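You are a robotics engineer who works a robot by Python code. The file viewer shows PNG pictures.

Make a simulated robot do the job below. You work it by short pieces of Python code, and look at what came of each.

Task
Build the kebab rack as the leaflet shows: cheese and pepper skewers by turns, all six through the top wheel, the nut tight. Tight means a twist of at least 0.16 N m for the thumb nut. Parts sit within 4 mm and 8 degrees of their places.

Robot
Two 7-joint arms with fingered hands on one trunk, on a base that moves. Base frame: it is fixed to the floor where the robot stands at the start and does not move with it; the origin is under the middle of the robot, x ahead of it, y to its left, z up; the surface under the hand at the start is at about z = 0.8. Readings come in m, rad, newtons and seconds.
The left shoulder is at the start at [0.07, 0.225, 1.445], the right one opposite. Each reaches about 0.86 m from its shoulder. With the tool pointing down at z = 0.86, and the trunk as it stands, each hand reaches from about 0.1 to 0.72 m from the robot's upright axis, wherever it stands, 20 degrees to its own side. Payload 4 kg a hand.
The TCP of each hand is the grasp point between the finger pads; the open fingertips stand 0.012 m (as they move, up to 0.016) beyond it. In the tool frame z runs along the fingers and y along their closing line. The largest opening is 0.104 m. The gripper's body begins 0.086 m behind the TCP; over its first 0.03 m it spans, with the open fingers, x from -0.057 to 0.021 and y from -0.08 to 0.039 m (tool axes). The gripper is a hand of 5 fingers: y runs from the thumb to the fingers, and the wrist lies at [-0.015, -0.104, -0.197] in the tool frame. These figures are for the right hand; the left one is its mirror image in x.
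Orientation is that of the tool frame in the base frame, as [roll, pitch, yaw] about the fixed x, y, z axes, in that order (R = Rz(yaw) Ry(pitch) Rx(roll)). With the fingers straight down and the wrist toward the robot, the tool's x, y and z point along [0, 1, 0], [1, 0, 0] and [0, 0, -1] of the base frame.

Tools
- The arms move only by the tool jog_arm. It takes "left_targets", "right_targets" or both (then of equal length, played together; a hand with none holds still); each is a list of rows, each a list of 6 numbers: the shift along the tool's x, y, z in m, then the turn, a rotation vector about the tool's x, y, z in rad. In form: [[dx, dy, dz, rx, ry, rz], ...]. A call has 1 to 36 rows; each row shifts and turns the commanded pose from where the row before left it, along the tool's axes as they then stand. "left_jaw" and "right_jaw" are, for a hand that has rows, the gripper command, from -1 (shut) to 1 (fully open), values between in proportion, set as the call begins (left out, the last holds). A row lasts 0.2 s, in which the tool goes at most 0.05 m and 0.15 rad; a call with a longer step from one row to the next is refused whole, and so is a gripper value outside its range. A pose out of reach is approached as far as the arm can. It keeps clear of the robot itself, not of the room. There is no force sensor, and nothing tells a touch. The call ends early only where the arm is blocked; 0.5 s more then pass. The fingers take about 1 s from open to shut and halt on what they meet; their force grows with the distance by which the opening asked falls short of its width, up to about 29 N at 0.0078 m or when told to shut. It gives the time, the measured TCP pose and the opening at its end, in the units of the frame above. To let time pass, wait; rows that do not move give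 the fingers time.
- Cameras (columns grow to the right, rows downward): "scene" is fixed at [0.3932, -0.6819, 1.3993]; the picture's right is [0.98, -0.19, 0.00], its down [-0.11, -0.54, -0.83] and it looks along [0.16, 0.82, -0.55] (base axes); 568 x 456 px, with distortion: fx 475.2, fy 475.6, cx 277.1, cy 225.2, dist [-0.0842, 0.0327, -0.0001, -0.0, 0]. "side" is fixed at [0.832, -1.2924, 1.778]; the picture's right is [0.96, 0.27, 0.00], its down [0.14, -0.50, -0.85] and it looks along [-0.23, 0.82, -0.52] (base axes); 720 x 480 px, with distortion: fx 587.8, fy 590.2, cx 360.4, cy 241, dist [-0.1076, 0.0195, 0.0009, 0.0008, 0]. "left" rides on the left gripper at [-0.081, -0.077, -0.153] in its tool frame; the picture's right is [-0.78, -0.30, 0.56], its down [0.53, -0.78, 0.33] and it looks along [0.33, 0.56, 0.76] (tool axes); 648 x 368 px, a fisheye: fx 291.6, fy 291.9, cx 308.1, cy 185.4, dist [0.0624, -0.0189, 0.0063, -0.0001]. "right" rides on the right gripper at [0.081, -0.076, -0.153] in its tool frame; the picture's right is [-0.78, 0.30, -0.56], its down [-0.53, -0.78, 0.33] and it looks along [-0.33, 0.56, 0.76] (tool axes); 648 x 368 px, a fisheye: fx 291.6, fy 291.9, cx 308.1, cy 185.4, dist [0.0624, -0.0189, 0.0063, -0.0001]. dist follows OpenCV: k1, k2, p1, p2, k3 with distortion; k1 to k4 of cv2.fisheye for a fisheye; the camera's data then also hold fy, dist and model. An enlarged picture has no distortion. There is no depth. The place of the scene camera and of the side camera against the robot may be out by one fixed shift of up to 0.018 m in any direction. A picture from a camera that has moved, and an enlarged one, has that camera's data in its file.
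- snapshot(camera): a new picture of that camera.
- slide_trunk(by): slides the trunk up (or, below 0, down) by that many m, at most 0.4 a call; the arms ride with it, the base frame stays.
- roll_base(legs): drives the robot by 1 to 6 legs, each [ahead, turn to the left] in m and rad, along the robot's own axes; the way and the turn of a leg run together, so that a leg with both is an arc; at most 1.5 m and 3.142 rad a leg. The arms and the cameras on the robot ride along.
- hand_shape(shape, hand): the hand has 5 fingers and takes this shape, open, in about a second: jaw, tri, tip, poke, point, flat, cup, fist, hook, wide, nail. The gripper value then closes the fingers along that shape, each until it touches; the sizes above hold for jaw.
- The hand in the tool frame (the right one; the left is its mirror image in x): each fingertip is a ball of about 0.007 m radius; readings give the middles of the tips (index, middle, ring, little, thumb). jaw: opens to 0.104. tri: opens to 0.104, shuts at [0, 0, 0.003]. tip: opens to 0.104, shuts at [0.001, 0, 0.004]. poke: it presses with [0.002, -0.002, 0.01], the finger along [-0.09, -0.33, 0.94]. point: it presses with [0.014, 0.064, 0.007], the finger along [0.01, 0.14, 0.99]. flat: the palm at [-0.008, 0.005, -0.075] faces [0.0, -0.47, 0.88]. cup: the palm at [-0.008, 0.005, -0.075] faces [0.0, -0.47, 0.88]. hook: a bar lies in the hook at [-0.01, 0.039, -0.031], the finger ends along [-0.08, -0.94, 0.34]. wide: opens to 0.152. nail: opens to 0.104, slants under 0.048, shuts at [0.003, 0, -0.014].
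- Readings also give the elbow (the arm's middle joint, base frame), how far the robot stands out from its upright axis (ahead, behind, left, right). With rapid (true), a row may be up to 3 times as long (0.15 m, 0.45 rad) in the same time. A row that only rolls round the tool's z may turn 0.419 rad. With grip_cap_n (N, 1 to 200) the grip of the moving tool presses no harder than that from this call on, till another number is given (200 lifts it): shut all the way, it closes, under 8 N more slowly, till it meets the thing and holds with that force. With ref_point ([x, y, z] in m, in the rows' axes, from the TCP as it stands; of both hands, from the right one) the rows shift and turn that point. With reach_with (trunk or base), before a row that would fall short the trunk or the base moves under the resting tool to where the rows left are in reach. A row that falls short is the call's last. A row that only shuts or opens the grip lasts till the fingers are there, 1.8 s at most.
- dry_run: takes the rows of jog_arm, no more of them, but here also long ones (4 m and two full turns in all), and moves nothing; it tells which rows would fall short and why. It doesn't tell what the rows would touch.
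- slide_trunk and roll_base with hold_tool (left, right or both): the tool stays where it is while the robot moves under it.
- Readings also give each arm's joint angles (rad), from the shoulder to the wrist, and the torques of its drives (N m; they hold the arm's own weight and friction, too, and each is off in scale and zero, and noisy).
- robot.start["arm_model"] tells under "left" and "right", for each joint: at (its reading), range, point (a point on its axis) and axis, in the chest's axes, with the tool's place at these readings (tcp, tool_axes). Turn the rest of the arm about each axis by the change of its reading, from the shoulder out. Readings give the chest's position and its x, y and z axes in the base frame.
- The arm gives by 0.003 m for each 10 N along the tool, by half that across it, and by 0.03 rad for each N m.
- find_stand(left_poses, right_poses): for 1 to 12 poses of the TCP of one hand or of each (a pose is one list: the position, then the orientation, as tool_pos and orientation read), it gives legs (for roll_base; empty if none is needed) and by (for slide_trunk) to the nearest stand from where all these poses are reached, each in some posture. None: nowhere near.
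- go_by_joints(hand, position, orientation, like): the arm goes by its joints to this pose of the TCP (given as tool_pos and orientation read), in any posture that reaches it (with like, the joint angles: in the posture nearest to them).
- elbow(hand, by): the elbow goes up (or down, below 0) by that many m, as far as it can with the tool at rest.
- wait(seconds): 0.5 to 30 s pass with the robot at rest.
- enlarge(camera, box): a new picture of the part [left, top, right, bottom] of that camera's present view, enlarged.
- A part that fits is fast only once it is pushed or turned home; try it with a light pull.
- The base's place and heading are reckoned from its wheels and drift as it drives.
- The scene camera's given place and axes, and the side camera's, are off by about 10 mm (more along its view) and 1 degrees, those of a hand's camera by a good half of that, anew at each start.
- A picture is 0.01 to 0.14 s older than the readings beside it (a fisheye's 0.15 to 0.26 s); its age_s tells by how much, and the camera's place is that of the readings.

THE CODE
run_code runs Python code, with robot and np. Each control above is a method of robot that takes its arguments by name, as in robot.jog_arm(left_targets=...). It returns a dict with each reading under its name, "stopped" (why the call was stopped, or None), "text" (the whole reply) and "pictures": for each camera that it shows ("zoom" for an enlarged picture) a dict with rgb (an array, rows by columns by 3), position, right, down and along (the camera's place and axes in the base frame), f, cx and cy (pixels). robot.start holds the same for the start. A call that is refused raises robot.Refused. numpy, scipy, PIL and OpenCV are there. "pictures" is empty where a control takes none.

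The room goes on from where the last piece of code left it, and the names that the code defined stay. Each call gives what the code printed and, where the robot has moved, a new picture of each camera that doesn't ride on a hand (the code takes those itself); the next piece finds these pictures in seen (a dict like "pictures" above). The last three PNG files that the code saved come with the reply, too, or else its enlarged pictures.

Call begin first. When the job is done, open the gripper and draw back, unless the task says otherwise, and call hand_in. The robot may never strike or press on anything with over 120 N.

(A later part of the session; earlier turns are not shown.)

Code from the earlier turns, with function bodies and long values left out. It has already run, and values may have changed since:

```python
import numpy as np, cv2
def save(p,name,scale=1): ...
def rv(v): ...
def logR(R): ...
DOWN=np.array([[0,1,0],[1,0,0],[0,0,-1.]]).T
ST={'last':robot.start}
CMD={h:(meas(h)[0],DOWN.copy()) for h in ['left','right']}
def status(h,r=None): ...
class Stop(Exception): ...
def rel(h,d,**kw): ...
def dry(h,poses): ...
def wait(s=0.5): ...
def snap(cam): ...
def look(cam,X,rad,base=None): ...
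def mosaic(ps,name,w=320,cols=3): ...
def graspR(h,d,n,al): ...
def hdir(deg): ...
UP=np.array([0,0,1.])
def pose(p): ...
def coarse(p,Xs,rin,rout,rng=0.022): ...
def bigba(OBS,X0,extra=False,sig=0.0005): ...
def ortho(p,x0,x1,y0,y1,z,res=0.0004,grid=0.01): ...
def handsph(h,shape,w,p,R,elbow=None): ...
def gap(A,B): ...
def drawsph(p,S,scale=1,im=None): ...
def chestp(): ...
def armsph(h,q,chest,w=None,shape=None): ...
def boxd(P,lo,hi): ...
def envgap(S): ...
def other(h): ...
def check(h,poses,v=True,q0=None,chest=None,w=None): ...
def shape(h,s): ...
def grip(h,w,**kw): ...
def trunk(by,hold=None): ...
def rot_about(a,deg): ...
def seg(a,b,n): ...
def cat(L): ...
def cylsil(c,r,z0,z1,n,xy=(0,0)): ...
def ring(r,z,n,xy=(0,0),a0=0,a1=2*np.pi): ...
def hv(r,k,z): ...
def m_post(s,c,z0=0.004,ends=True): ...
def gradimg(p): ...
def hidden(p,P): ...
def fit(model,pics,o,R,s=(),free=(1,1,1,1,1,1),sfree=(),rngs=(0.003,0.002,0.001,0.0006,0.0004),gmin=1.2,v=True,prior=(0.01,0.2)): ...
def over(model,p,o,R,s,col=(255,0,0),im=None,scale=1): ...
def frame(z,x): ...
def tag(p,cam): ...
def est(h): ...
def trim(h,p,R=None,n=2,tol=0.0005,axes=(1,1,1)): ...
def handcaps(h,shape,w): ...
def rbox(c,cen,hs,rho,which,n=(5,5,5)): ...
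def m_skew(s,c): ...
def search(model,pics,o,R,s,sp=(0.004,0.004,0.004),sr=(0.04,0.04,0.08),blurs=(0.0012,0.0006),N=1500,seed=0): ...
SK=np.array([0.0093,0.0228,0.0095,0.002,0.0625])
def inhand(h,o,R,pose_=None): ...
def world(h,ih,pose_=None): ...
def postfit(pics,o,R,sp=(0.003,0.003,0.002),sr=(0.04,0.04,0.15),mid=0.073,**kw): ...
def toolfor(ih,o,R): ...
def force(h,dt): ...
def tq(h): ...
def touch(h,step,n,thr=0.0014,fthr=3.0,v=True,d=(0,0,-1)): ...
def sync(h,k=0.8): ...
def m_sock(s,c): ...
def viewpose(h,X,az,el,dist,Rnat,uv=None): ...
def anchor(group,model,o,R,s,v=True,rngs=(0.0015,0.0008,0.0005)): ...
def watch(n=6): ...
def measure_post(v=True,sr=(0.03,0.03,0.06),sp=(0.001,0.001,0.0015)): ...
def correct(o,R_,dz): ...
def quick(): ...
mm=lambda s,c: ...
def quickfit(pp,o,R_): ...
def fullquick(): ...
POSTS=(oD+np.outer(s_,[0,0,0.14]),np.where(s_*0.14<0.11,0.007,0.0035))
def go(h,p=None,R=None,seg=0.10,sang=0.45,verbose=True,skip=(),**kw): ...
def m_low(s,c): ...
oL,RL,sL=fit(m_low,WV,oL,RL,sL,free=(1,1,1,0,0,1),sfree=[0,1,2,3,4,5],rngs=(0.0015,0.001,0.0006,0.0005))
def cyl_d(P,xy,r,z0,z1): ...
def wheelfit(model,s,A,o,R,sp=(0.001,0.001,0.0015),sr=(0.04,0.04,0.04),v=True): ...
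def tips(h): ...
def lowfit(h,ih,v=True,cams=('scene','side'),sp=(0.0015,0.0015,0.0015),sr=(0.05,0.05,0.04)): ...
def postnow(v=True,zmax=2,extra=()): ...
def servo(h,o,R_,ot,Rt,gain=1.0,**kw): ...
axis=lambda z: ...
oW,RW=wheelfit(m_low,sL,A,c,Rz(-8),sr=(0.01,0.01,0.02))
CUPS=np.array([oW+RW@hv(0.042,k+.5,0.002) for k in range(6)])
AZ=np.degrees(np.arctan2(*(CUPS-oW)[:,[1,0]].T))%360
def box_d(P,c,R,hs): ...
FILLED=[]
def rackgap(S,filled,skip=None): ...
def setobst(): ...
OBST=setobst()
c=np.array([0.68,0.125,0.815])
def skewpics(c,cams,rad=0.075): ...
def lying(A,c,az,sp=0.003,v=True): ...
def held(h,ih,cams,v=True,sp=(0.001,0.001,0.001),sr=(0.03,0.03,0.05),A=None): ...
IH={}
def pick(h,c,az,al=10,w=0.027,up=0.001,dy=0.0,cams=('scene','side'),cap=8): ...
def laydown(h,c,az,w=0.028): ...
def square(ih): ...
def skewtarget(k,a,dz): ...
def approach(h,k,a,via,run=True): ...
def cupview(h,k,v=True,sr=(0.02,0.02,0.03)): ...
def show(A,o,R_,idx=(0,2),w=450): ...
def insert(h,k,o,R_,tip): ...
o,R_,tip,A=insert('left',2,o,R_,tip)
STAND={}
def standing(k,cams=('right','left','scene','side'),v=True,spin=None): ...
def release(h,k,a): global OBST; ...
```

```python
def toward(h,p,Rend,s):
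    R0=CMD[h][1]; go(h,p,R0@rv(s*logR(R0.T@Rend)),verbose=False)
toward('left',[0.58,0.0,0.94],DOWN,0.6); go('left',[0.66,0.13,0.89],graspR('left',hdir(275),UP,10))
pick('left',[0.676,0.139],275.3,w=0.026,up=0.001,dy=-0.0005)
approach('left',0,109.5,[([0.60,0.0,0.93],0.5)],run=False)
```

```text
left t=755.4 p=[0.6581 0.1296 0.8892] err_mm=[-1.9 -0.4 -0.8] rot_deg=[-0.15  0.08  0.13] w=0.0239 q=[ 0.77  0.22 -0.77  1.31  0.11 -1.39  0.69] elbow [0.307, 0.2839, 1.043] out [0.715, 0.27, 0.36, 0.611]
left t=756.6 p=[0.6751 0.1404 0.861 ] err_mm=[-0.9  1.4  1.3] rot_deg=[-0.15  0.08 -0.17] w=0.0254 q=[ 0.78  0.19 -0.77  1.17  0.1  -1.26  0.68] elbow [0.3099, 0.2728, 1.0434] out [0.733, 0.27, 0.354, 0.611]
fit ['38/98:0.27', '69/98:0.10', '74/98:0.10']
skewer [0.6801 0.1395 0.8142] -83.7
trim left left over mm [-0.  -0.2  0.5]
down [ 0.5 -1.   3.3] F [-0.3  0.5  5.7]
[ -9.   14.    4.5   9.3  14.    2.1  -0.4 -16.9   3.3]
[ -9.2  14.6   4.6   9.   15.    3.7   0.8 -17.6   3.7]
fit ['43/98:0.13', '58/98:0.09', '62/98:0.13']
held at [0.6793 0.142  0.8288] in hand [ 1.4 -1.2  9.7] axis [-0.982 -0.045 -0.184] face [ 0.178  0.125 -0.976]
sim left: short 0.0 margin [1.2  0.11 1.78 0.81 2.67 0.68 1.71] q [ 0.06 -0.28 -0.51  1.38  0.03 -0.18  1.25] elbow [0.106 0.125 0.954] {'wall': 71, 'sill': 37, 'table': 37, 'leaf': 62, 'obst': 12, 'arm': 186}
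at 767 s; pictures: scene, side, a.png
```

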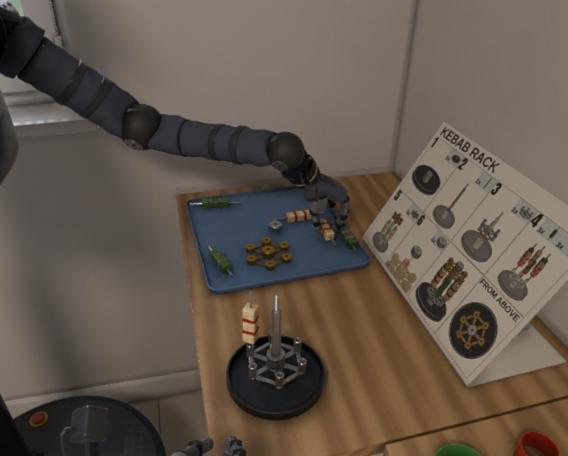

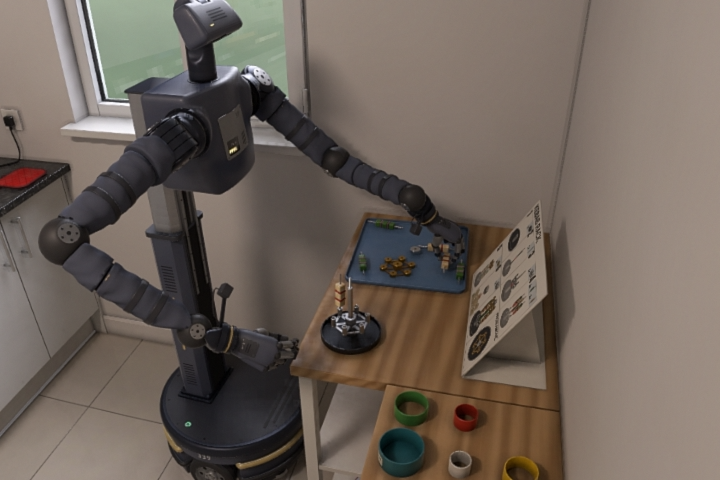

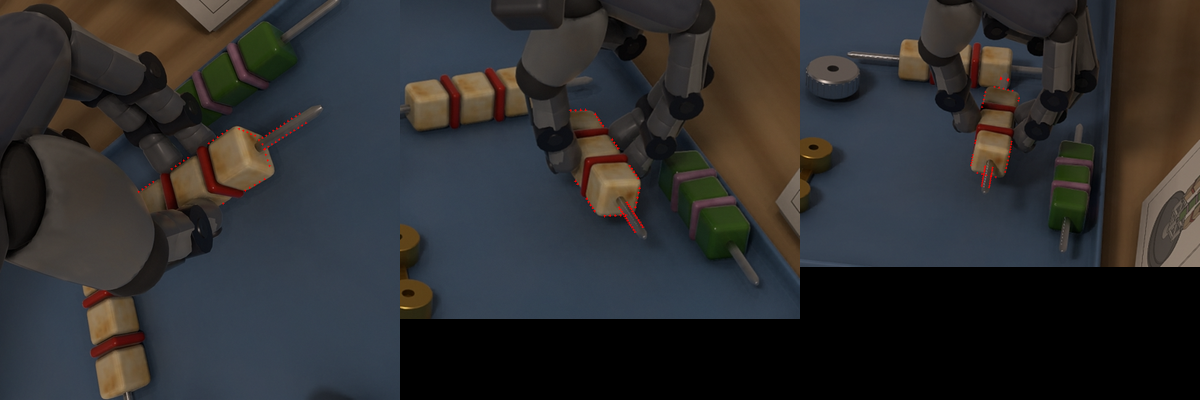

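```python
laydown('left',[0.645,0.115],275)
pick('left',[0.645,0.115],275,w=0.027,up=0.001)
p,R_=toolfor(square(IH['left']),*skewtarget(0,109.5,0.008))
print(dry('left',[([0.62,0.05,0.90],CMD['left'][1]),(p+[0.03,0.08,0.02],R_),(p,R_),(p-[0,0,0.03],R_)])['text'][:300])
```

```text
touch True [-0.5 -1.  -0.4]
left t=777.0 p=[0.6442 0.1153 0.8564] err_mm=[-0.8  0.3 -3.3] rot_deg=[0.19 0.05 0.12] w=0.0274 q=[ 0.72  0.19 -0.82  1.29  0.06 -1.35  0.75] elbow [0.2998, 0.2753, 1.0302] out [0.702, 0.27, 0.353, 0.611]
fit ['58/98:0.14', '63/98:0.10', '74/98:0.13']
skewer [0.6448 0.1115 0.8139] -82.7
trim left left over mm [-0.9  0.9  0.1]
down [ 1.7 -1.5  0.8] F [ 1.2 -0.7 -0.7]
[ -7.8  13.5   4.7   8.8  14.7   3.1   0.7 -16.3   3.2]
[ -7.8  13.5   4.7   8.8  14.7   3.1   0.7 -16.3   3.2]
fit ['14/98:0.46', '54/98:0.09', '74/98:0.08']
held at [0.645  0.1126 0.834 ] in hand [ 1.6 -0.5  5.5] axis [-0.986 -0.034 -0.164] face [ 0.16   0.093 -0.983]
every row is in reach
left fingertips at the last pose, as now bent (base frame): [[0.548, -0.193, 0.912], [0.548, -0.189, 0.896], [0.505, -0.13, 0.892], [0.502, -0.123, 0.881], [0.519, -0.201, 0.906]]
at 787 s; pictures: scene, side, a.png
```

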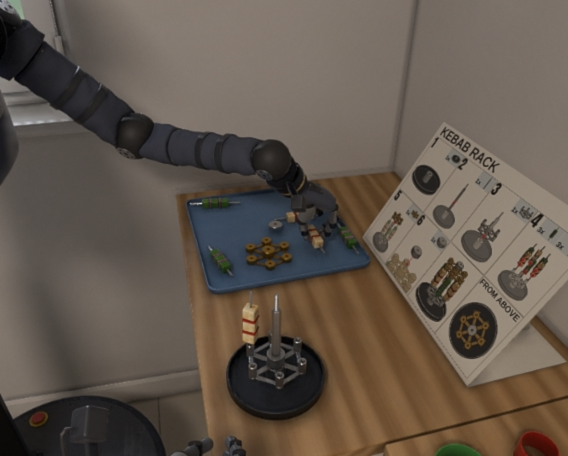

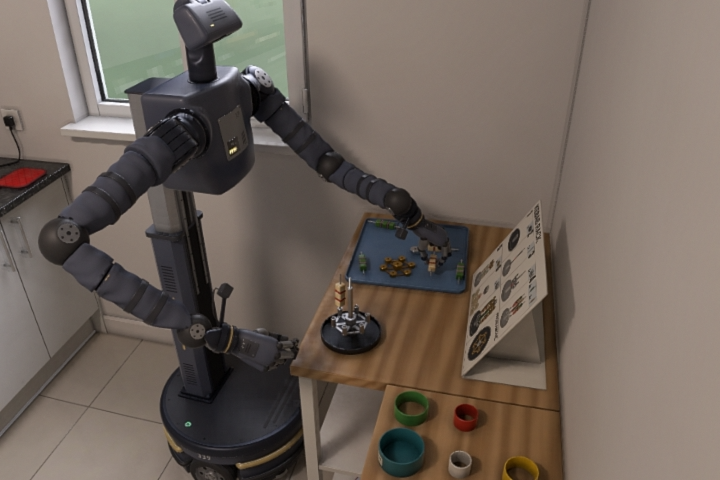

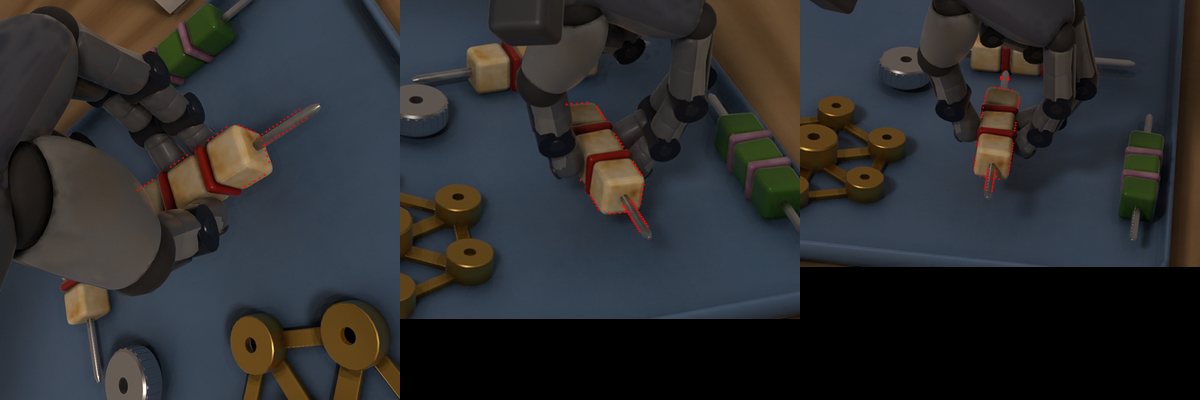

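```python
approach('left',0,109.5,[([0.61,0.0,0.93],0.5)])
o,R_,tip,A=cupview('left',0); o,R_,tip,A=insert('left',0,o,R_,tip)
```

```text
sim left: short 0.0 margin [1.2  0.1  1.76 0.83 2.67 0.56 1.73] q [ 0.06 -0.29 -0.51  1.35  0.05 -0.14  1.23] elbow [0.107 0.122 0.952] {'wall': 79, 'sill': 42, 'table': 35, 'leaf': 91, 'obst': 8, 'arm': 182}
left t=798.3 p=[ 0.5331 -0.1928  0.932 ] err_mm=[-0.6 -0.  -2.6] rot_deg=[ 0.06 -0.07  0.17] w=0.0148 q=[ 0.29 -0.03 -0.91  1.44 -0.77 -0.4   2.49] elbow [0.1767, 0.1996, 0.9533] out [0.575, 0.27, 0.308, 0.611]
fit ['71/98:0.14', '37/98:0.10', '71/98:0.10', '65/98:0.18', '38/98:0.07']
tip-cup mm [ 1.  -0.9  6.2] lean deg [-1.4 -0.4] anchor [ 0.2 -0.3 -0.2]
tip-cup mm [-0.2 -0.2  2.3] lean deg [0.  0.1] anchor [ 0.2 -0.4 -0.2]
F [-0.4  2.1  0.4]
tip-cup mm [-0.3  0.6 -5.8] lean deg [ 0.8 -0.4] anchor [ 0.2 -0.4 -0.2]
p [ 0.534  -0.1909  0.9136] lag -0.3 F [-0.4 -0.3 -0.3] M [0.01 0.04 0.06]
p [ 0.5336 -0.1913  0.9118] lag -0.1 F [ 0.8 -1.1 -0.1] M [0.07 0.13 0.01]
p [ 0.5335 -0.1908  0.9086] lag -1.4 F [-0.2  0.3 -0.1] M [-0.03  0.   -0.1 ]
p [ 0.5345 -0.191   0.9073] lag -0.6 F [-0.5 -0.2 -0.5] M [-0.08 -0.03  0.02]
p [ 0.5341 -0.1925  0.9064] lag 0.4 F [ 0.1 -0.2 -0.2] M [-0.04  0.03 -0.1 ]
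p [ 0.5333 -0.1909  0.9045] lag 0.5 F [ 0.3 -0.6  3.1] M [0.06 0.14 0.03]
True
fit ['40/98:0.18', '15/98:0.13', '63/98:0.08', '29/98:0.38', '33/98:0.11']
tip-cup mm [  0.2   1.8 -21.4] lean deg [-0.2 -0.7] anchor [ 0.3 -0.3 -0. ]
at 810 s; pictures: scene, side, a.png
```

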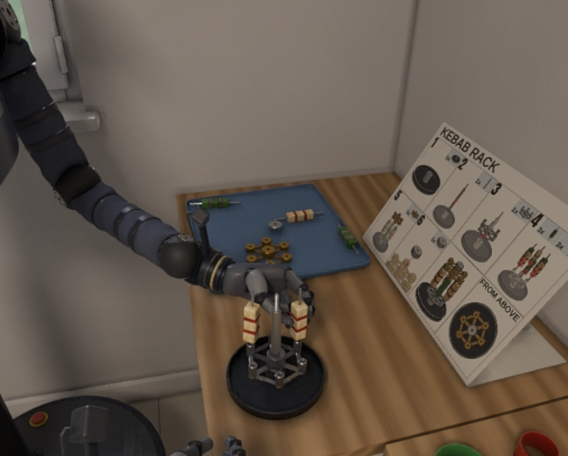

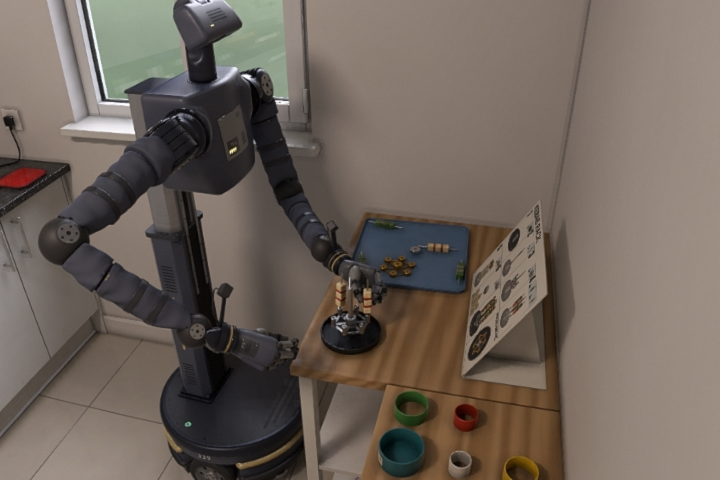

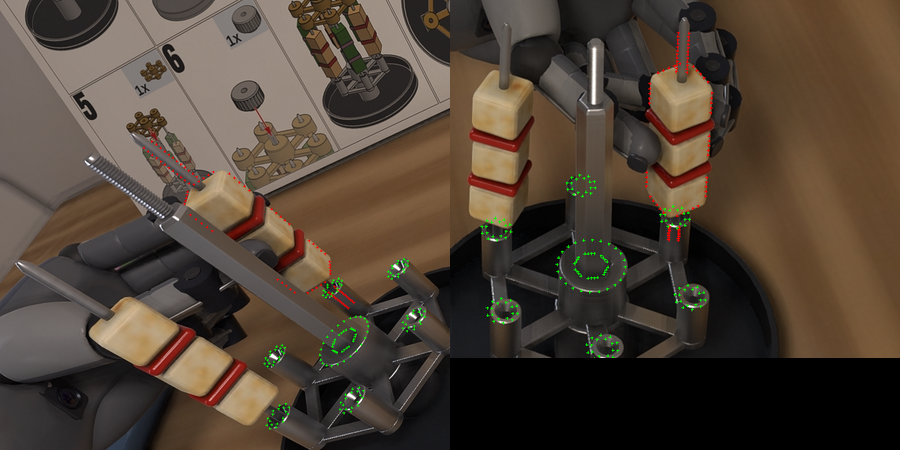

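```python
release('left',0,109.5)
toward('left',[0.60,0.0,0.94],DOWN,0.6); go('left',[0.70,0.15,0.88],graspR('left',hdir(275),UP,0)); wait(); sync('left')
c=np.array([0.724,0.12,0.815]); A=skewpics(c,('left','scene','side'),0.08); oG,RG=lying(A,c,275); print(oG,np.degrees(np.arctan2(RG[1,2],RG[0,2])))
mosaic([ortho(A[0],0.68,0.77,0.04,0.20,0.815,0.0003,0.01),ortho(A[2],0.68,0.77,0.04,0.20,0.815,0.0003,0.01),over(m_skew,A[1],oG,RG,SK)],'b.png',533,3)
```

```text
fit ['35/98:0.19', '54/98:0.08', '62/98:0.18', '48/98:0.17']
skewer 0: foot [ -0.5   0.9 -20.8] top [  3.1   0.6 104.2] spin -7.6
left t=818.2 p=[ 0.5262 -0.1012  0.931 ] err_mm=[-1.2  0.1 -3.1] rot_deg=[0.04 0.14 0.06] w=0.0264 q=[ 0.13  0.12 -0.71  1.66 -0.29 -0.31  1.99] elbow [0.1283, 0.2497, 0.9426] out [0.572, 0.27, 0.32, 0.611]
sim left: short 0.0 margin [1.32 0.56 1.67 0.77 2.61 1.41 1.02] q [ 0.4   0.34 -0.9   1.74 -0.03 -0.6   1.88] elbow [0.203 0.319 0.978] {'wall': 29, 'sill': -12, 'table': 89, 'leaf': 217, 'obst': 74, 'arm': 266}
Traceback (most recent call last):
  File "code95", line 3, in <module>
    toward('left',[0.60,0.0,0.94],DOWN,0.6); go('left',[0.70,0.15,0.88],graspR('left',hdir(275),UP,0)); wait(); sync('left')
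    ~~~~~~^^^^^^^^^^^^^^^^^^^^^^^^^^^^^^^^^
  File "code92", line 3, in toward
    R0=CMD[h][1]; go(h,p,R0@rv(s*logR(R0.T@Rend)),verbose=False)
                  ~~^^^^^^^^^^^^^^^^^^^^^^^^^^^^^^^^^^^^^^^^^^^^
  File "code66", line 15, in go
    if bad or sh>0.003: print(status(h),elb(h)); check(h,[(pt,Rt)]); blank(); raise Stop(f'{h} segment {i}/{n} not run: {bad} short {sh:.4f}')
                                                                              ^^^^^^^^^^^^^^^^^^^^^^^^^^^^^^^^^^^^^^^^^^^^^^^^^^^^^^^^^^^^^^^^
Stop: left segment 1/3 not run: {'sill': -0.0125} short 0.0000
at 818 s; pictures: scene, side, a.png
```

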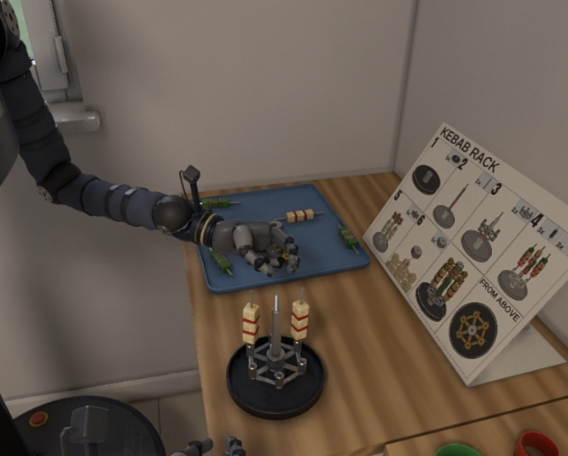

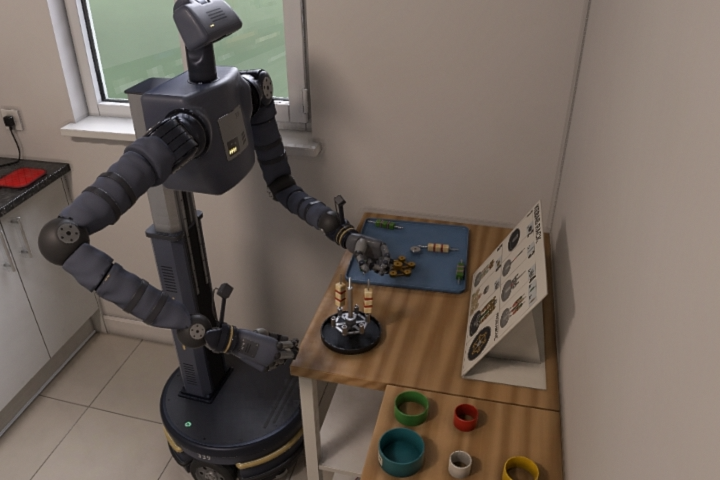

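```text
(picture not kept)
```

```python
def bestpath(h,cands):
    out=[]
    for pth in cands:
        sh,G,q,tr=check(h,pth,False); out.append(min(G['wall']+0.01,G['sill'],G['obst']+0.01,G['leaf'],G['table'])-10*sh)
    i=int(np.argmax(out)); print(np.round(out,3),i); return cands[i]
R0=CMD['left'][1]; Rend=graspR('left',hdir(275),UP,0); mid=lambda s:R0@rv(s*logR(R0.T@Rend))
cands=[[(np.array(p),mid(s))] for p in ([0.63,-0.10,0.92],[0.66,-0.06,0.90],[0.66,-0.02,0.90]) for s in (0,0.25,0.5)]
pth=bestpath('left',cands); check('left',pth)
for p,R2 in pth: go('left',p,R2,seg=0.04)
go('left',[0.68,0.04,0.89],mid(0.7),seg=0.04,sang=0.25); go('left',[0.70,0.15,0.88],Rend,seg=0.04,sang=0.25); wait(); sync('left')
c=np.array([0.724,0.12,0.815]); A=skewpics(c,('left','scene','side'),0.08); oG,RG=lying(A,c,275); print(oG,np.degrees(np.arctan2(RG[1,2],RG[0,2])))
mosaic([ortho(A[0],0.68,0.77,0.04,0.20,0.815,0.0003,0.01),ortho(A[2],0.68,0.77,0.04,0.20,0.815,0.0003,0.01),over(m_skew,A[1],oG,RG,SK)],'a.png',533,3)
```

```text
[ 0.055  0.034  0.026  0.046  0.021  0.014  0.016 -0.004 -0.002] 0
sim left: short 0.0 margin [1.31 0.48 1.83 0.88 2.59 1.7  0.97] q [ 0.42  0.08 -0.74  1.27 -0.17 -0.16  2.03] elbow [0.219 0.237 0.971] {'wall': 94, 'sill': 54, 'table': 74, 'leaf': 141, 'obst': 68, 'arm': 264}
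left t=820.9 p=[ 0.6303 -0.1007  0.9175] err_mm=[ 0.3 -0.7 -2.5] rot_deg=[0.04 0.14 0.06] w=0.0264 q=[ 0.42  0.07 -0.73  1.26 -0.14 -0.16  1.99] elbow [0.2173, 0.2327, 0.9727] out [0.676, 0.27, 0.31, 0.611]
left t=827.4 p=[0.6794 0.0408 0.8866] err_mm=[-0.6  0.8 -3.4] rot_deg=[0.03 0.22 0.2 ] w=0.0264 q=[ 0.71  0.19 -0.7   1.26  0.35 -0.98  0.95] elbow [0.2956, 0.2737, 1.0278] out [0.733, 0.27, 0.354, 0.611]
left t=830.2 p=[0.6994 0.1495 0.8778] err_mm=[-0.6 -0.5 -2.2] rot_deg=[-0.24  0.07  0.34] w=0.0264 q=[ 0.85  0.29 -0.81  1.13  0.34 -1.14  0.7 ] elbow [0.3199, 0.3032, 1.0639] out [0.756, 0.27, 0.385, 0.611]
fit ['76/98:0.08', '77/98:0.11', '77/98:0.13']
[0.7249 0.1202 0.8141] -86.62201976929882
at 831 s; pictures: scene, side, a.png
```

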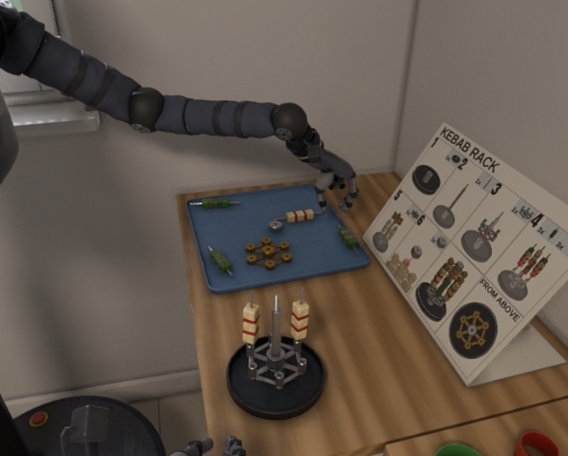

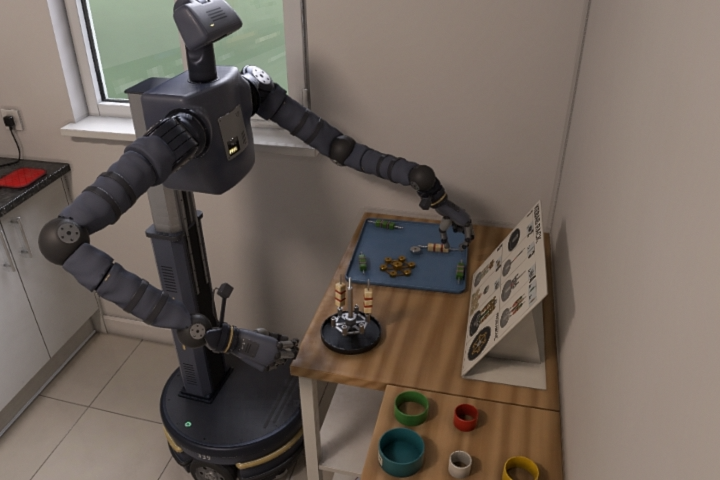

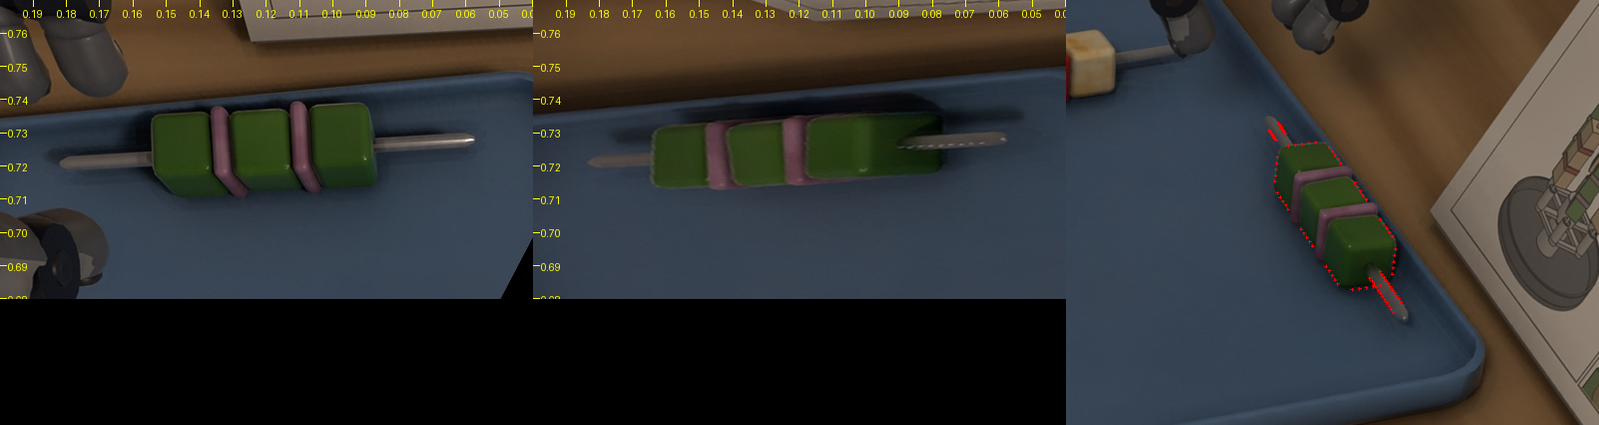

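```python
Rg=graspR('left',hdir(273.4),UP,0); grip('left',0.04); wait(); ft=np.array(ST['last']['left_fingertips'])[:2].mean(0); print(ft)
tipw=np.array([0.7455,0.124,0.8245]); p=tipw-Rg@ft
_=check('left',[(p+[0,0,0.02],Rg),(p,Rg)])
go('left',p+[0,0,0.02],Rg,skip=('leaf',)); trim('left',p+[0,0,0.02],Rg,n=1)
hit=touch('left',0.005,4,fthr=1.5); print(hit)
t0=tq('left')
for d in [[-0.005,0,0],[-0.005,0,-0.001],[-0.004,0,-0.002],[-0.004,0,-0.003],[-0.012,0,-0.001],[-0.015,0,0]]:
    rel('left',d,step=0.004,verbose=False); wait(); F=force('left',tq('left')-t0)[:3]; print(est('left')[0],F.round(1))
    if np.linalg.norm(F)>5: break
rel('left',[0.004,0,0.03],step=0.01,verbose=False); wait()
c=np.array([0.688,0.12,0.815]); A=skewpics(c,('left','scene','side'),0.08); mosaic([ortho(A[0],0.64,0.76,0.04,0.20,0.815,0.0004,0.02),A[1]],'a.png',400,2)
```

```text
[0.0003 0.0274 0.004 ]
sim left: short 0.0 margin [2.01 0.55 1.72 0.8  2.52 0.9  2.31] q [ 0.89  0.15 -0.85  0.83  0.32 -0.94  0.67] elbow [0.333 0.258 1.07 ] {'wall': 57, 'sill': 65, 'table': 17, 'leaf': 9, 'obst': 223, 'arm': 313}
left t=832.8 p=[0.7171 0.1211 0.8482] err_mm=[-1.1 -1.  -0.3] rot_deg=[ 0.27  0.22 -0.12] w=0.0405 q=[ 0.89  0.17 -0.84  0.91  0.32 -1.01  0.67] elbow [0.3325, 0.2634, 1.0733] out [0.78, 0.27, 0.345, 0.611]
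trim left left over mm [-0.5 -0.5  0. ]
p [0.7175 0.1225 0.843 ] lag -0.6 F [ 1.4 -0.2 -0.9] M [ 0.01  0.15 -0.01]
p [0.7183 0.1224 0.8365] lag -2.0 F [ 0.2 -0.2  0.1] M [0.03 0.02 0.01]
p [0.7177 0.1212 0.8317] lag -1.8 F [ 1.1 -0.2 -0.1] M [0.03 0.17 0.02]
p [0.7178 0.1217 0.8264] lag -2.2 F [ 1.1 -0.2 -0.4] M [0.01 0.17 0.  ]
False
[0.7121 0.122  0.8266] [-1.3  0.6  0.8]
[0.708  0.1219 0.8258] [-1.5  0.1  0.7]
[0.7035 0.1225 0.8249] [-0.4 -0.1  0.1]
[0.6987 0.1224 0.8216] [-0.8 -0.1  0.6]
[0.6865 0.1222 0.822 ] [-0.1 -0.3  0.3]
[0.6719 0.1223 0.8218] [ 0.1 -0.8  0.3]
at 849 s; pictures: scene, side, a.png
```

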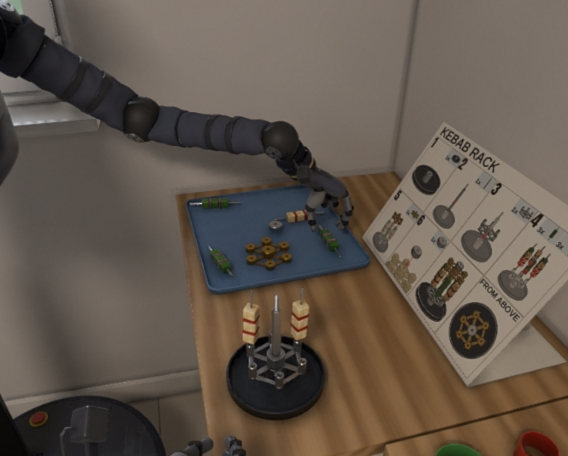

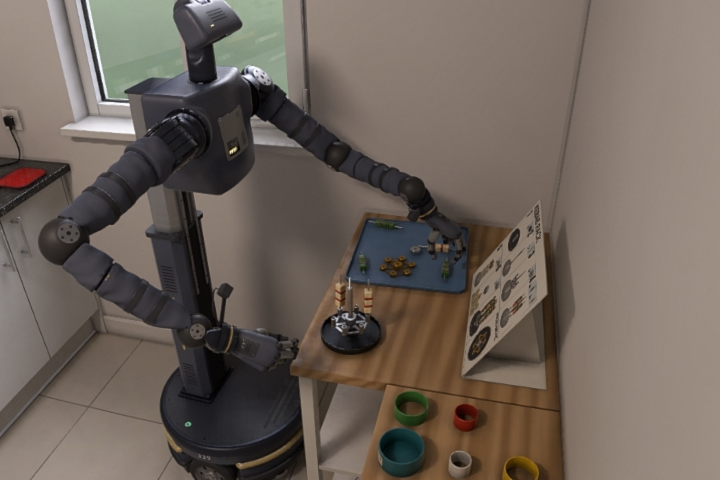

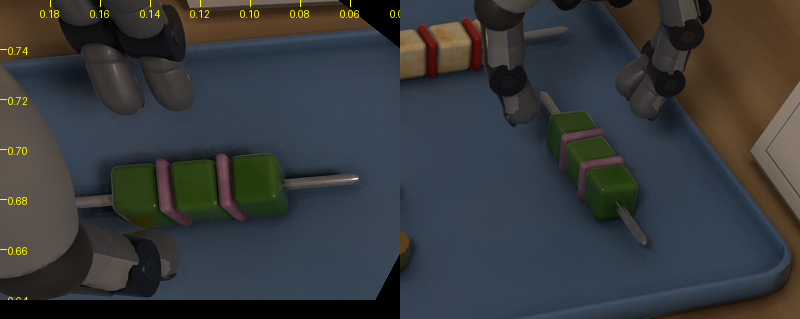

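```python
pick('left',[0.6835,0.119],274.5,w=0.027,up=0.001)
assert abs(IH['left'][0][2]-0.0045)<0.0025
def approach(h,k,a,via,run=True):
    IH[h]=square(IH[h]); p,R_=toolfor(IH[h],*skewtarget(k,a,0.008)); rad=abs((a-AZ[k]+180)%360-180)<30
    pS=p+(0.06*hdir(a) if rad else 0.045*hdir(AZ[k])+0.045*hdir(a))+[0,0,0.012]; p1=p+0.012*hdir(AZ[k])+0.004*hdir(a)+[0,0,0.003]
    R0=CMD[h][1]; path=[(CMD[h][0]*[1,1,0]+[0,0,max(0.89,CMD[h][0][2])],R0)]+[(np.array(v),R0@rv(s*logR(R0.T@R_))) for v,s in via]+[(pS,R_),(p1,R_),(p,R_)]
    sh,G,q,tr=check(h,path+[(p-[0,0,0.028],R_)])
    if not run: return
    for i,(pp,RR) in enumerate(path):
        if i==len(path)-2: wait(); sync(h)
        go(h,pp,RR,step=0.02 if i<len(path)-2 else 0.008,ang=0.1,verbose=(i==len(path)-1),skip=('obst',) if i==len(path)-1 else ())
    wait(0.5)
approach('left',1,AZ[1],[([0.61,0.0,0.93],0.5)])
o,R_,tip,A=cupview('left',1); show(A,o,R_,(0,2,3),450)
```

```text
left t=851.4 p=[0.6834 0.1196 0.8591] err_mm=[-0.1  0.6 -0.6] rot_deg=[-0.21  0.07  0.23] w=0.0281 q=[ 0.86  0.18 -0.92  1.09  0.18 -1.24  0.76] elbow [0.3286, 0.2698, 1.0611] out [0.742, 0.27, 0.35, 0.611]
fit ['41/98:0.23', '26/98:0.40', '67/98:0.12']
skewer [0.6828 0.1203 0.8133] -84.9
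trim left left over mm [-0.3 -0.1 -0.3]
down [ 0.1 -2.1 -0.3] F [ 0.7 -0.4 -0.2]
[ -8.6  13.2   4.3   9.   12.9   3.3  -0.1 -17.7   2.8]
[ -8.6  13.2   4.3   8.5  14.    3.4   0.2 -17.3   2.4]
fit ['23/98:0.32', '43/98:0.13', '79/98:0.07']
held at [0.6801 0.1216 0.8336] in hand [ 1.5 -2.   6. ] axis [-0.982 -0.019 -0.188] face [ 0.186  0.067 -0.98 ]
sim left: short 0.0 margin [1.4  0.44 1.66 0.89 1.52 0.69 2.15] q [ 0.27  0.05 -0.7   1.38  1.34 -0.38  0.31] elbow [0.174 0.227 0.952] {'wall': 57, 'sill': 18, 'table': 40, 'leaf': 63, 'obst': 8, 'arm': 195}
left t=875.4 p=[ 0.5028 -0.1679  0.9358] err_mm=[-0.5  0.2  1.1] rot_deg=[0.06 0.28 0.01] w=0.0163 q=[ 0.31  0.1  -0.75  1.48  1.13 -0.37  0.61] elbow [0.1864, 0.2419, 0.9574] out [0.559, 0.27, 0.315, 0.611]
fit ['64/98:0.10', '36/98:0.10', '61/98:0.16', '70/98:0.12', '42/98:0.07']
tip-cup mm [-1.2  2.5  9.9] lean deg [ 0.4 -1.1] anchor [ 0.4 -0.1  0.2]
at 876 s; pictures: scene, side, a.png
```

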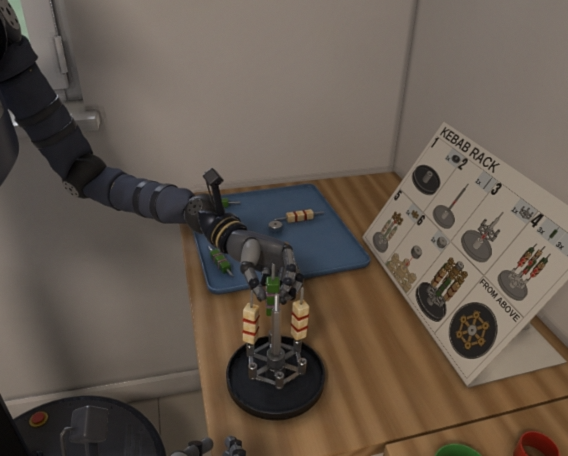

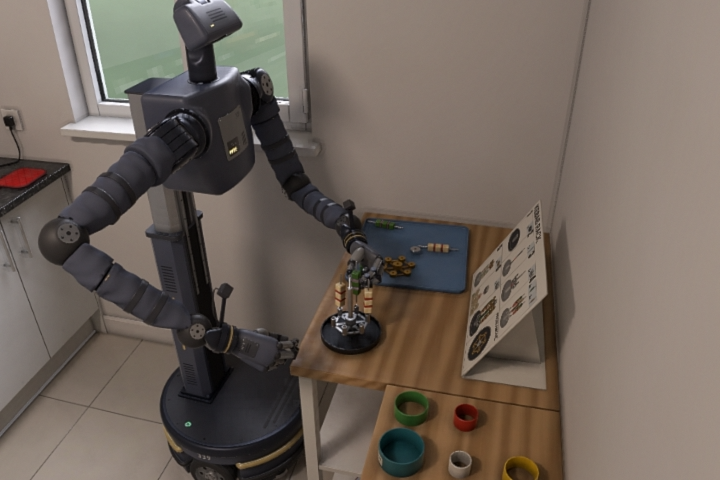

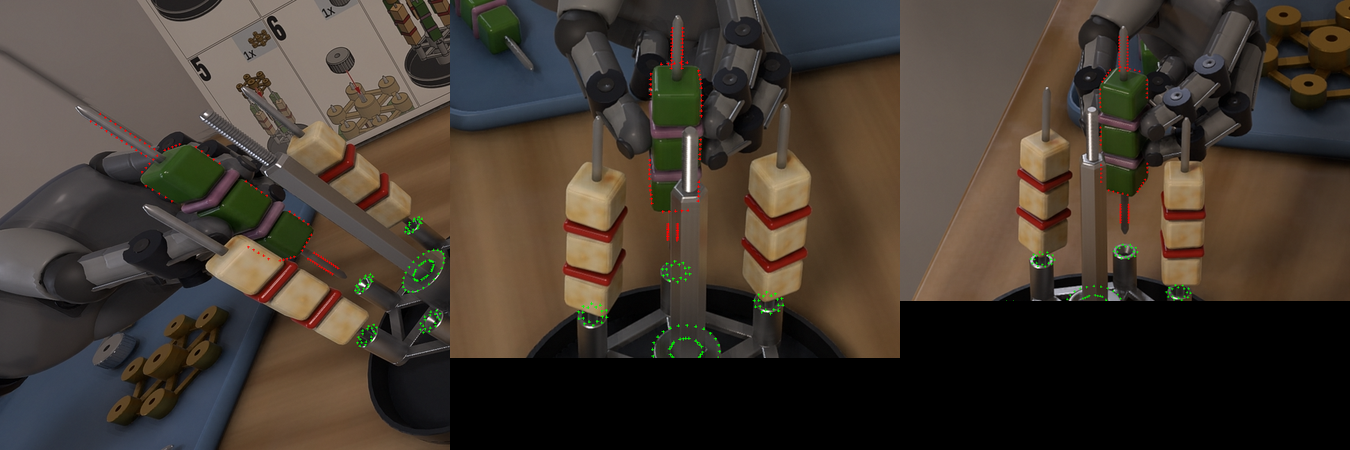

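```python
def occluders(exc=None):
    P=[POSTS[0]]; r=[POSTS[1]-0.001]
    for k in FILLED:
        if k!=exc: P.append(CUPS[k]*[1,1,0]+np.outer(np.linspace(0.878,0.929,10),UP)); r.append(np.full(10,0.011))
    return np.vstack(P),np.concatenate(r)
def cupview(h,k,v=True,sr=(0.02,0.02,0.03)):
    vw=other(h); o,R_=world(h,IH[h]); b=snap(vw)
    A=[look(vw,(o+CUPS[k])/2+[0,0,0.02],0.085,b),look(vw,oW,0.062,b),look('scene',o-[0,0,0.02],0.09),look('side',o-[0,0,0.01],0.11),look(h,o+[0,0,0.03],0.045)]
    for p in A:
        if p is not None: p['hands']=p['hands']+[occluders(k)]
    dl=anchor([A[1]],m_low,oW,RW,sL,v=False); A[0]['pose']=A[1]['pose']; A=[a for a in A if a is not None]
    for p in A: p['mask']=lambda P:P[:,2]>0.863
    o,R_,ih,A=held(h,IH[h],None,v=v,A=A,sr=sr); IH[h]=square(ih); R_=world(h,IH[h])[1]
    tip=o-R_[:,2]*0.0625; print('tip-cup mm',((tip-CUPS[k])*1000).round(1),'lean deg',np.degrees(R_[:2,2]).round(1),'anchor',(dl*1000).round(1)); return o,R_,tip,A
def finish(h,k,a):
    o,R_,tip,A=cupview(h,k,v=False); o,R_,tip,A=insert(h,k,o,R_,tip)
    if tip[2]-CUPS[k][2]>-0.0185: raise Stop('not at the bottom')
    release(h,k,a)
finish('left',1,AZ[1])
```

```text
tip-cup mm [-1.   2.3  9.9] lean deg [ 0.4 -1.1] anchor [ 0.2 -0.1  0.2]
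tip-cup mm [ 1.  -1.   3.3] lean deg [-0.3 -0.1] anchor [ 0.3 -0.1  0.1]
tip-cup mm [-0.6  0.6  2.9] lean deg [ 0.2 -0.4] anchor [ 0.2 -0.1  0.2]
F [-1.2  0.7 -0. ]
tip-cup mm [-0.5  0.6 -6.9] lean deg [ 0.8 -0.3] anchor [0.1 0.1 0.2]
p [ 0.5032 -0.1674  0.9126] lag 0.7 F [-0.3  0.6  0.7] M [0.15 0.09 0.1 ]
p [ 0.5031 -0.1683  0.9098] lag -0.1 F [-0.6  0.2  0.2] M [-0.04 -0.03  0.09]
p [ 0.503  -0.168   0.9078] lag -0.1 F [-0.2  0.6  0.5] M [0.09 0.02 0.09]
p [ 0.5031 -0.1688  0.9057] lag -0.2 F [-0.9  0.7  0.6] M [0.08 0.03 0.22]
p [ 0.5031 -0.1686  0.9047] lag 0.8 F [0.4 0.7 1.8] M [0.2  0.09 0.01]
p [ 0.5035 -0.1682  0.9026] lag 0.7 F [-0.3  1.2  2.6] M [ 0.02 -0.04  0.01]
True
fit ['47/98:0.13', '17/98:0.09', '42/98:0.09', '18/98:0.43', '42/98:0.13']
tip-cup mm [  0.1   1.  -21.6] lean deg [ 0.1 -0.7] anchor [-0.   0.2  0.3]
fit ['56/98:0.09', '36/98:0.28', '59/98:0.09', '23/98:0.39']
skewer 1: foot [ -0.7  -0.3 -21.1] top [  0.9  -2.2 103.9] spin -4.5
at 894 s; pictures: scene, side, a.png
```

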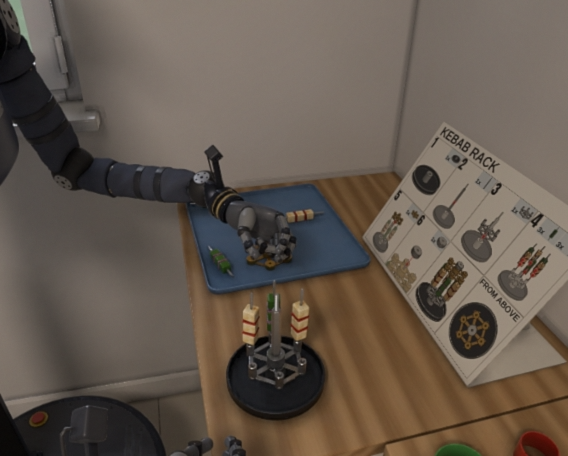

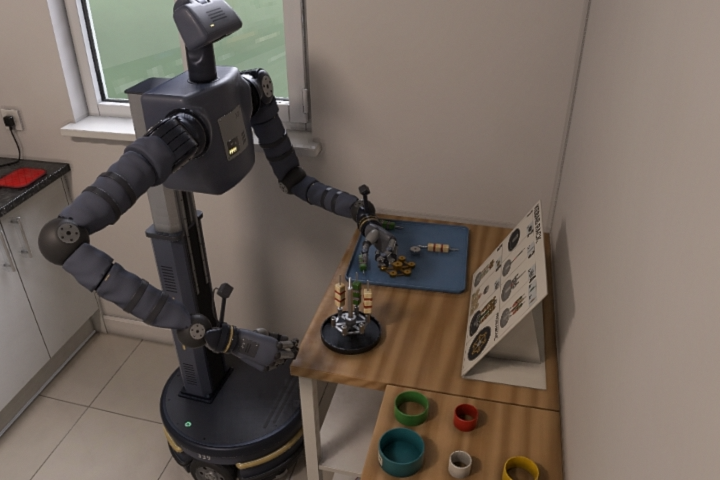

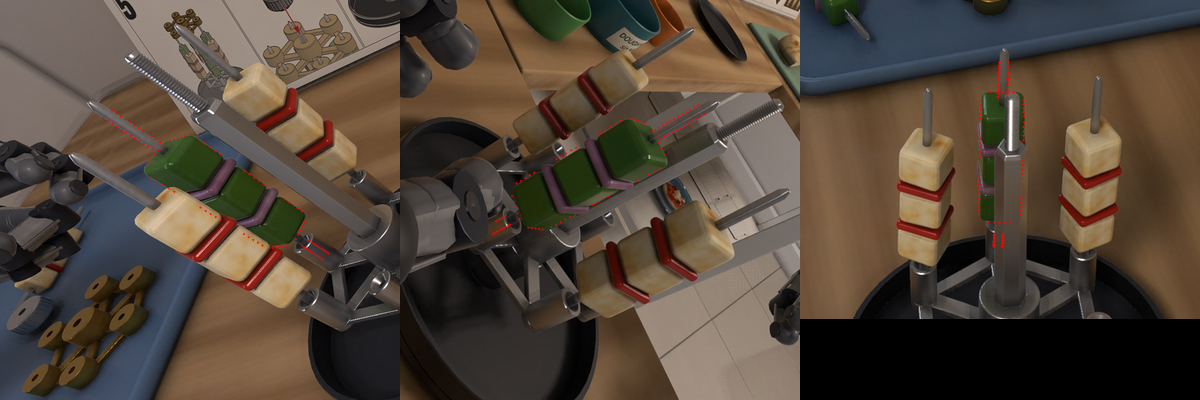

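```python
import inspect
names=[n for n,v in globals().items() if inspect.isfunction(v)]
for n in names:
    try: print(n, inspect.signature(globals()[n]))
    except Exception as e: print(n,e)
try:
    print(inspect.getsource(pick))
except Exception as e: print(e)
status()
```

```text
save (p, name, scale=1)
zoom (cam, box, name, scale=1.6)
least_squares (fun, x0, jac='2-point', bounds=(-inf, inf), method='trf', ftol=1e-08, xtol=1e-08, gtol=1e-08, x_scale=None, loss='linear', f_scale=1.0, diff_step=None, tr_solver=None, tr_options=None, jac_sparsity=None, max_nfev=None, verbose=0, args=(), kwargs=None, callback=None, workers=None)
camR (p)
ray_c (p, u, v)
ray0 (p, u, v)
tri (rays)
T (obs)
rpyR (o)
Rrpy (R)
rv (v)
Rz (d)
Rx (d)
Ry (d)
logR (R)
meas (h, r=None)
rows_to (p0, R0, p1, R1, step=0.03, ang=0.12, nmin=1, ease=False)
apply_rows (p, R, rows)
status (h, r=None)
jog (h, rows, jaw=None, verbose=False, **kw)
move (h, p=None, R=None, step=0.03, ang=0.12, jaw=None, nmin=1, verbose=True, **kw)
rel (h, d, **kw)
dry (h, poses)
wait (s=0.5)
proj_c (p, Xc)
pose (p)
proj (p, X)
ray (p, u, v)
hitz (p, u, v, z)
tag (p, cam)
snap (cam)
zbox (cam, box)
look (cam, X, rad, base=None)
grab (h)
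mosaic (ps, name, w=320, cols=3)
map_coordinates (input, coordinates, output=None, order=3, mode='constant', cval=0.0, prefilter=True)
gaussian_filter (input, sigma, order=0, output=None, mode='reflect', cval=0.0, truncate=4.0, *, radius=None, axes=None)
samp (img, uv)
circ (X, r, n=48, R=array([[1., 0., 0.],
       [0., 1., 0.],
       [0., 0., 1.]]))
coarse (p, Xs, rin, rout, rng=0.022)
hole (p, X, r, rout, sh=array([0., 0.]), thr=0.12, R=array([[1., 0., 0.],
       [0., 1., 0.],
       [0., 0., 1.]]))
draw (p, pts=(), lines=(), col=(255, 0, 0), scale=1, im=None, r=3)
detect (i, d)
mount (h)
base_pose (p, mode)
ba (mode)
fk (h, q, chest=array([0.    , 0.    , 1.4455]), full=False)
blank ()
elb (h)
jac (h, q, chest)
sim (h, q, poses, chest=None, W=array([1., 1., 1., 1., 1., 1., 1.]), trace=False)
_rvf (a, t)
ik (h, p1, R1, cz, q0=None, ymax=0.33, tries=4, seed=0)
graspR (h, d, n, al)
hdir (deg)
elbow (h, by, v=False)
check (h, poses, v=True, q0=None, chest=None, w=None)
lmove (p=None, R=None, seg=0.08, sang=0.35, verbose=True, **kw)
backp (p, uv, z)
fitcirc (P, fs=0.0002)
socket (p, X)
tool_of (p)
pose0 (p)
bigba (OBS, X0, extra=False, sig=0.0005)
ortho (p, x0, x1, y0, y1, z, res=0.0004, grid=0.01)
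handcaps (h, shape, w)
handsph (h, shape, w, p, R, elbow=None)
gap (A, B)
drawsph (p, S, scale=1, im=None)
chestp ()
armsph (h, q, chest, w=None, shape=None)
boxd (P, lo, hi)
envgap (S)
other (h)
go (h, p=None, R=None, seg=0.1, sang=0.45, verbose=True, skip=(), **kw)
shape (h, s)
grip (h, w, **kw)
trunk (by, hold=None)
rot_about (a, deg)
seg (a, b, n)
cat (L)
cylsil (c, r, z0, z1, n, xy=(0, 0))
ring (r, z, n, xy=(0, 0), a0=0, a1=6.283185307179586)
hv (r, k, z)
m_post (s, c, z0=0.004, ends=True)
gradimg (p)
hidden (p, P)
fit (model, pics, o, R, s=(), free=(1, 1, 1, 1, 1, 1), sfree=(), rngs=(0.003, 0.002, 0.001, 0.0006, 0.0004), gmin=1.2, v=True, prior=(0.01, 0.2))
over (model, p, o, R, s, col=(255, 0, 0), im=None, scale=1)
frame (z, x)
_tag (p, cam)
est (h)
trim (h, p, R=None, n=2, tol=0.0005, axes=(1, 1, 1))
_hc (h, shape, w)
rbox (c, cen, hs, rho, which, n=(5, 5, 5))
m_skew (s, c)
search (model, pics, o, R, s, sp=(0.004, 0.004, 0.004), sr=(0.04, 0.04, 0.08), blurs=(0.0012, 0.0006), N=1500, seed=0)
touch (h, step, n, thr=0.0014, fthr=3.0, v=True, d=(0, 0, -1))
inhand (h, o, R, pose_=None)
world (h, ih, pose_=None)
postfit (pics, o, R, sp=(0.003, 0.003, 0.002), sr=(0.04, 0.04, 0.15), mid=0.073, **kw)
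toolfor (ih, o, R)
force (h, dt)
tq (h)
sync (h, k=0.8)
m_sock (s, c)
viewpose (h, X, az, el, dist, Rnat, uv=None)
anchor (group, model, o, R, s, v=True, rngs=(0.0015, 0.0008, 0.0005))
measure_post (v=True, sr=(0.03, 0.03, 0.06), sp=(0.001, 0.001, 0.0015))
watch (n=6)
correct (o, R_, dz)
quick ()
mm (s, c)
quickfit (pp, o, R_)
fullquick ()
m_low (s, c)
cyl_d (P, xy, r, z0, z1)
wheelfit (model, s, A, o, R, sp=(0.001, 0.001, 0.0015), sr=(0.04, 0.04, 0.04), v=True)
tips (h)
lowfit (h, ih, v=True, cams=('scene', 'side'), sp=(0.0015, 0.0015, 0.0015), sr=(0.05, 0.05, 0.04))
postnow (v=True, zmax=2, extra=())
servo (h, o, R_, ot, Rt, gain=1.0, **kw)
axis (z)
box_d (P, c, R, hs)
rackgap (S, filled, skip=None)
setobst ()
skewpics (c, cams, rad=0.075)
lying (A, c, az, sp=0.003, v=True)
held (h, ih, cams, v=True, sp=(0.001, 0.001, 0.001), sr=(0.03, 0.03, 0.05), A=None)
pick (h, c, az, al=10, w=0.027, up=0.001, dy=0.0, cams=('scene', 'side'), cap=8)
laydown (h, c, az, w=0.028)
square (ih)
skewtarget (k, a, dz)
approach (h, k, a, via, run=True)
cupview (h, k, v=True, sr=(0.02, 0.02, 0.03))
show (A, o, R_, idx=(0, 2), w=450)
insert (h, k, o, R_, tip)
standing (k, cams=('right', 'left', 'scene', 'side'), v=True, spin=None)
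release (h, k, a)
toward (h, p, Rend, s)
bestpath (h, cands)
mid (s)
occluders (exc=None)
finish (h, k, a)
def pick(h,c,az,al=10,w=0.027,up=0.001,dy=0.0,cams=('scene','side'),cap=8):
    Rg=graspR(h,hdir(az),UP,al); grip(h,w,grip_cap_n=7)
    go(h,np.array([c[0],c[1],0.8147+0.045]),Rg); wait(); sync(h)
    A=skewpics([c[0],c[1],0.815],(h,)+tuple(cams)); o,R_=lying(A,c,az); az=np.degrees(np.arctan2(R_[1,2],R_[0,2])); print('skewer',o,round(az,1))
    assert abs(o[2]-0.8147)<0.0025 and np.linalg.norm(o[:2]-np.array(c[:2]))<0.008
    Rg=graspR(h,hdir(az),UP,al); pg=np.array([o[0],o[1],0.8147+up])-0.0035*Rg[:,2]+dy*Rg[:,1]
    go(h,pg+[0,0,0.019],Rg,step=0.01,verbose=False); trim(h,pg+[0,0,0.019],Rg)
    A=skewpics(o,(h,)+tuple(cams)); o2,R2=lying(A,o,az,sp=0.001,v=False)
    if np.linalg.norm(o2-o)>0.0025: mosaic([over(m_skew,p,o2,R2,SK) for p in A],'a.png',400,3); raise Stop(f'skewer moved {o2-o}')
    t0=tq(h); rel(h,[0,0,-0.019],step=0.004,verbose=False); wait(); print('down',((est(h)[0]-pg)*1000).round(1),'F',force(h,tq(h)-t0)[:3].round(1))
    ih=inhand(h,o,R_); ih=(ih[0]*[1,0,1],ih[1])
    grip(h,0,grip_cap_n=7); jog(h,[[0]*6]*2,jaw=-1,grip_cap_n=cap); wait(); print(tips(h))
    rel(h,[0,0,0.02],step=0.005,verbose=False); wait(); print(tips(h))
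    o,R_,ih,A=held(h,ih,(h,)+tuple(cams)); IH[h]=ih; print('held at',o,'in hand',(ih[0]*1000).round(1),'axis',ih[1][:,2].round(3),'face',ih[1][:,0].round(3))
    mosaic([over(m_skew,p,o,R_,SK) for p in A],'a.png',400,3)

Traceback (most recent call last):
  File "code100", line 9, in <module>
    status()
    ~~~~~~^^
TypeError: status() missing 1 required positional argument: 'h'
at 894 s; pictures: none, as the robot has not moved
```

```python
status('left'); status('right')
save(snap('scene'),'s.png',1.5); save(snap('side'),'d.png',1.5)
```

```text
at 894 s; pictures: s.png, d.png
```

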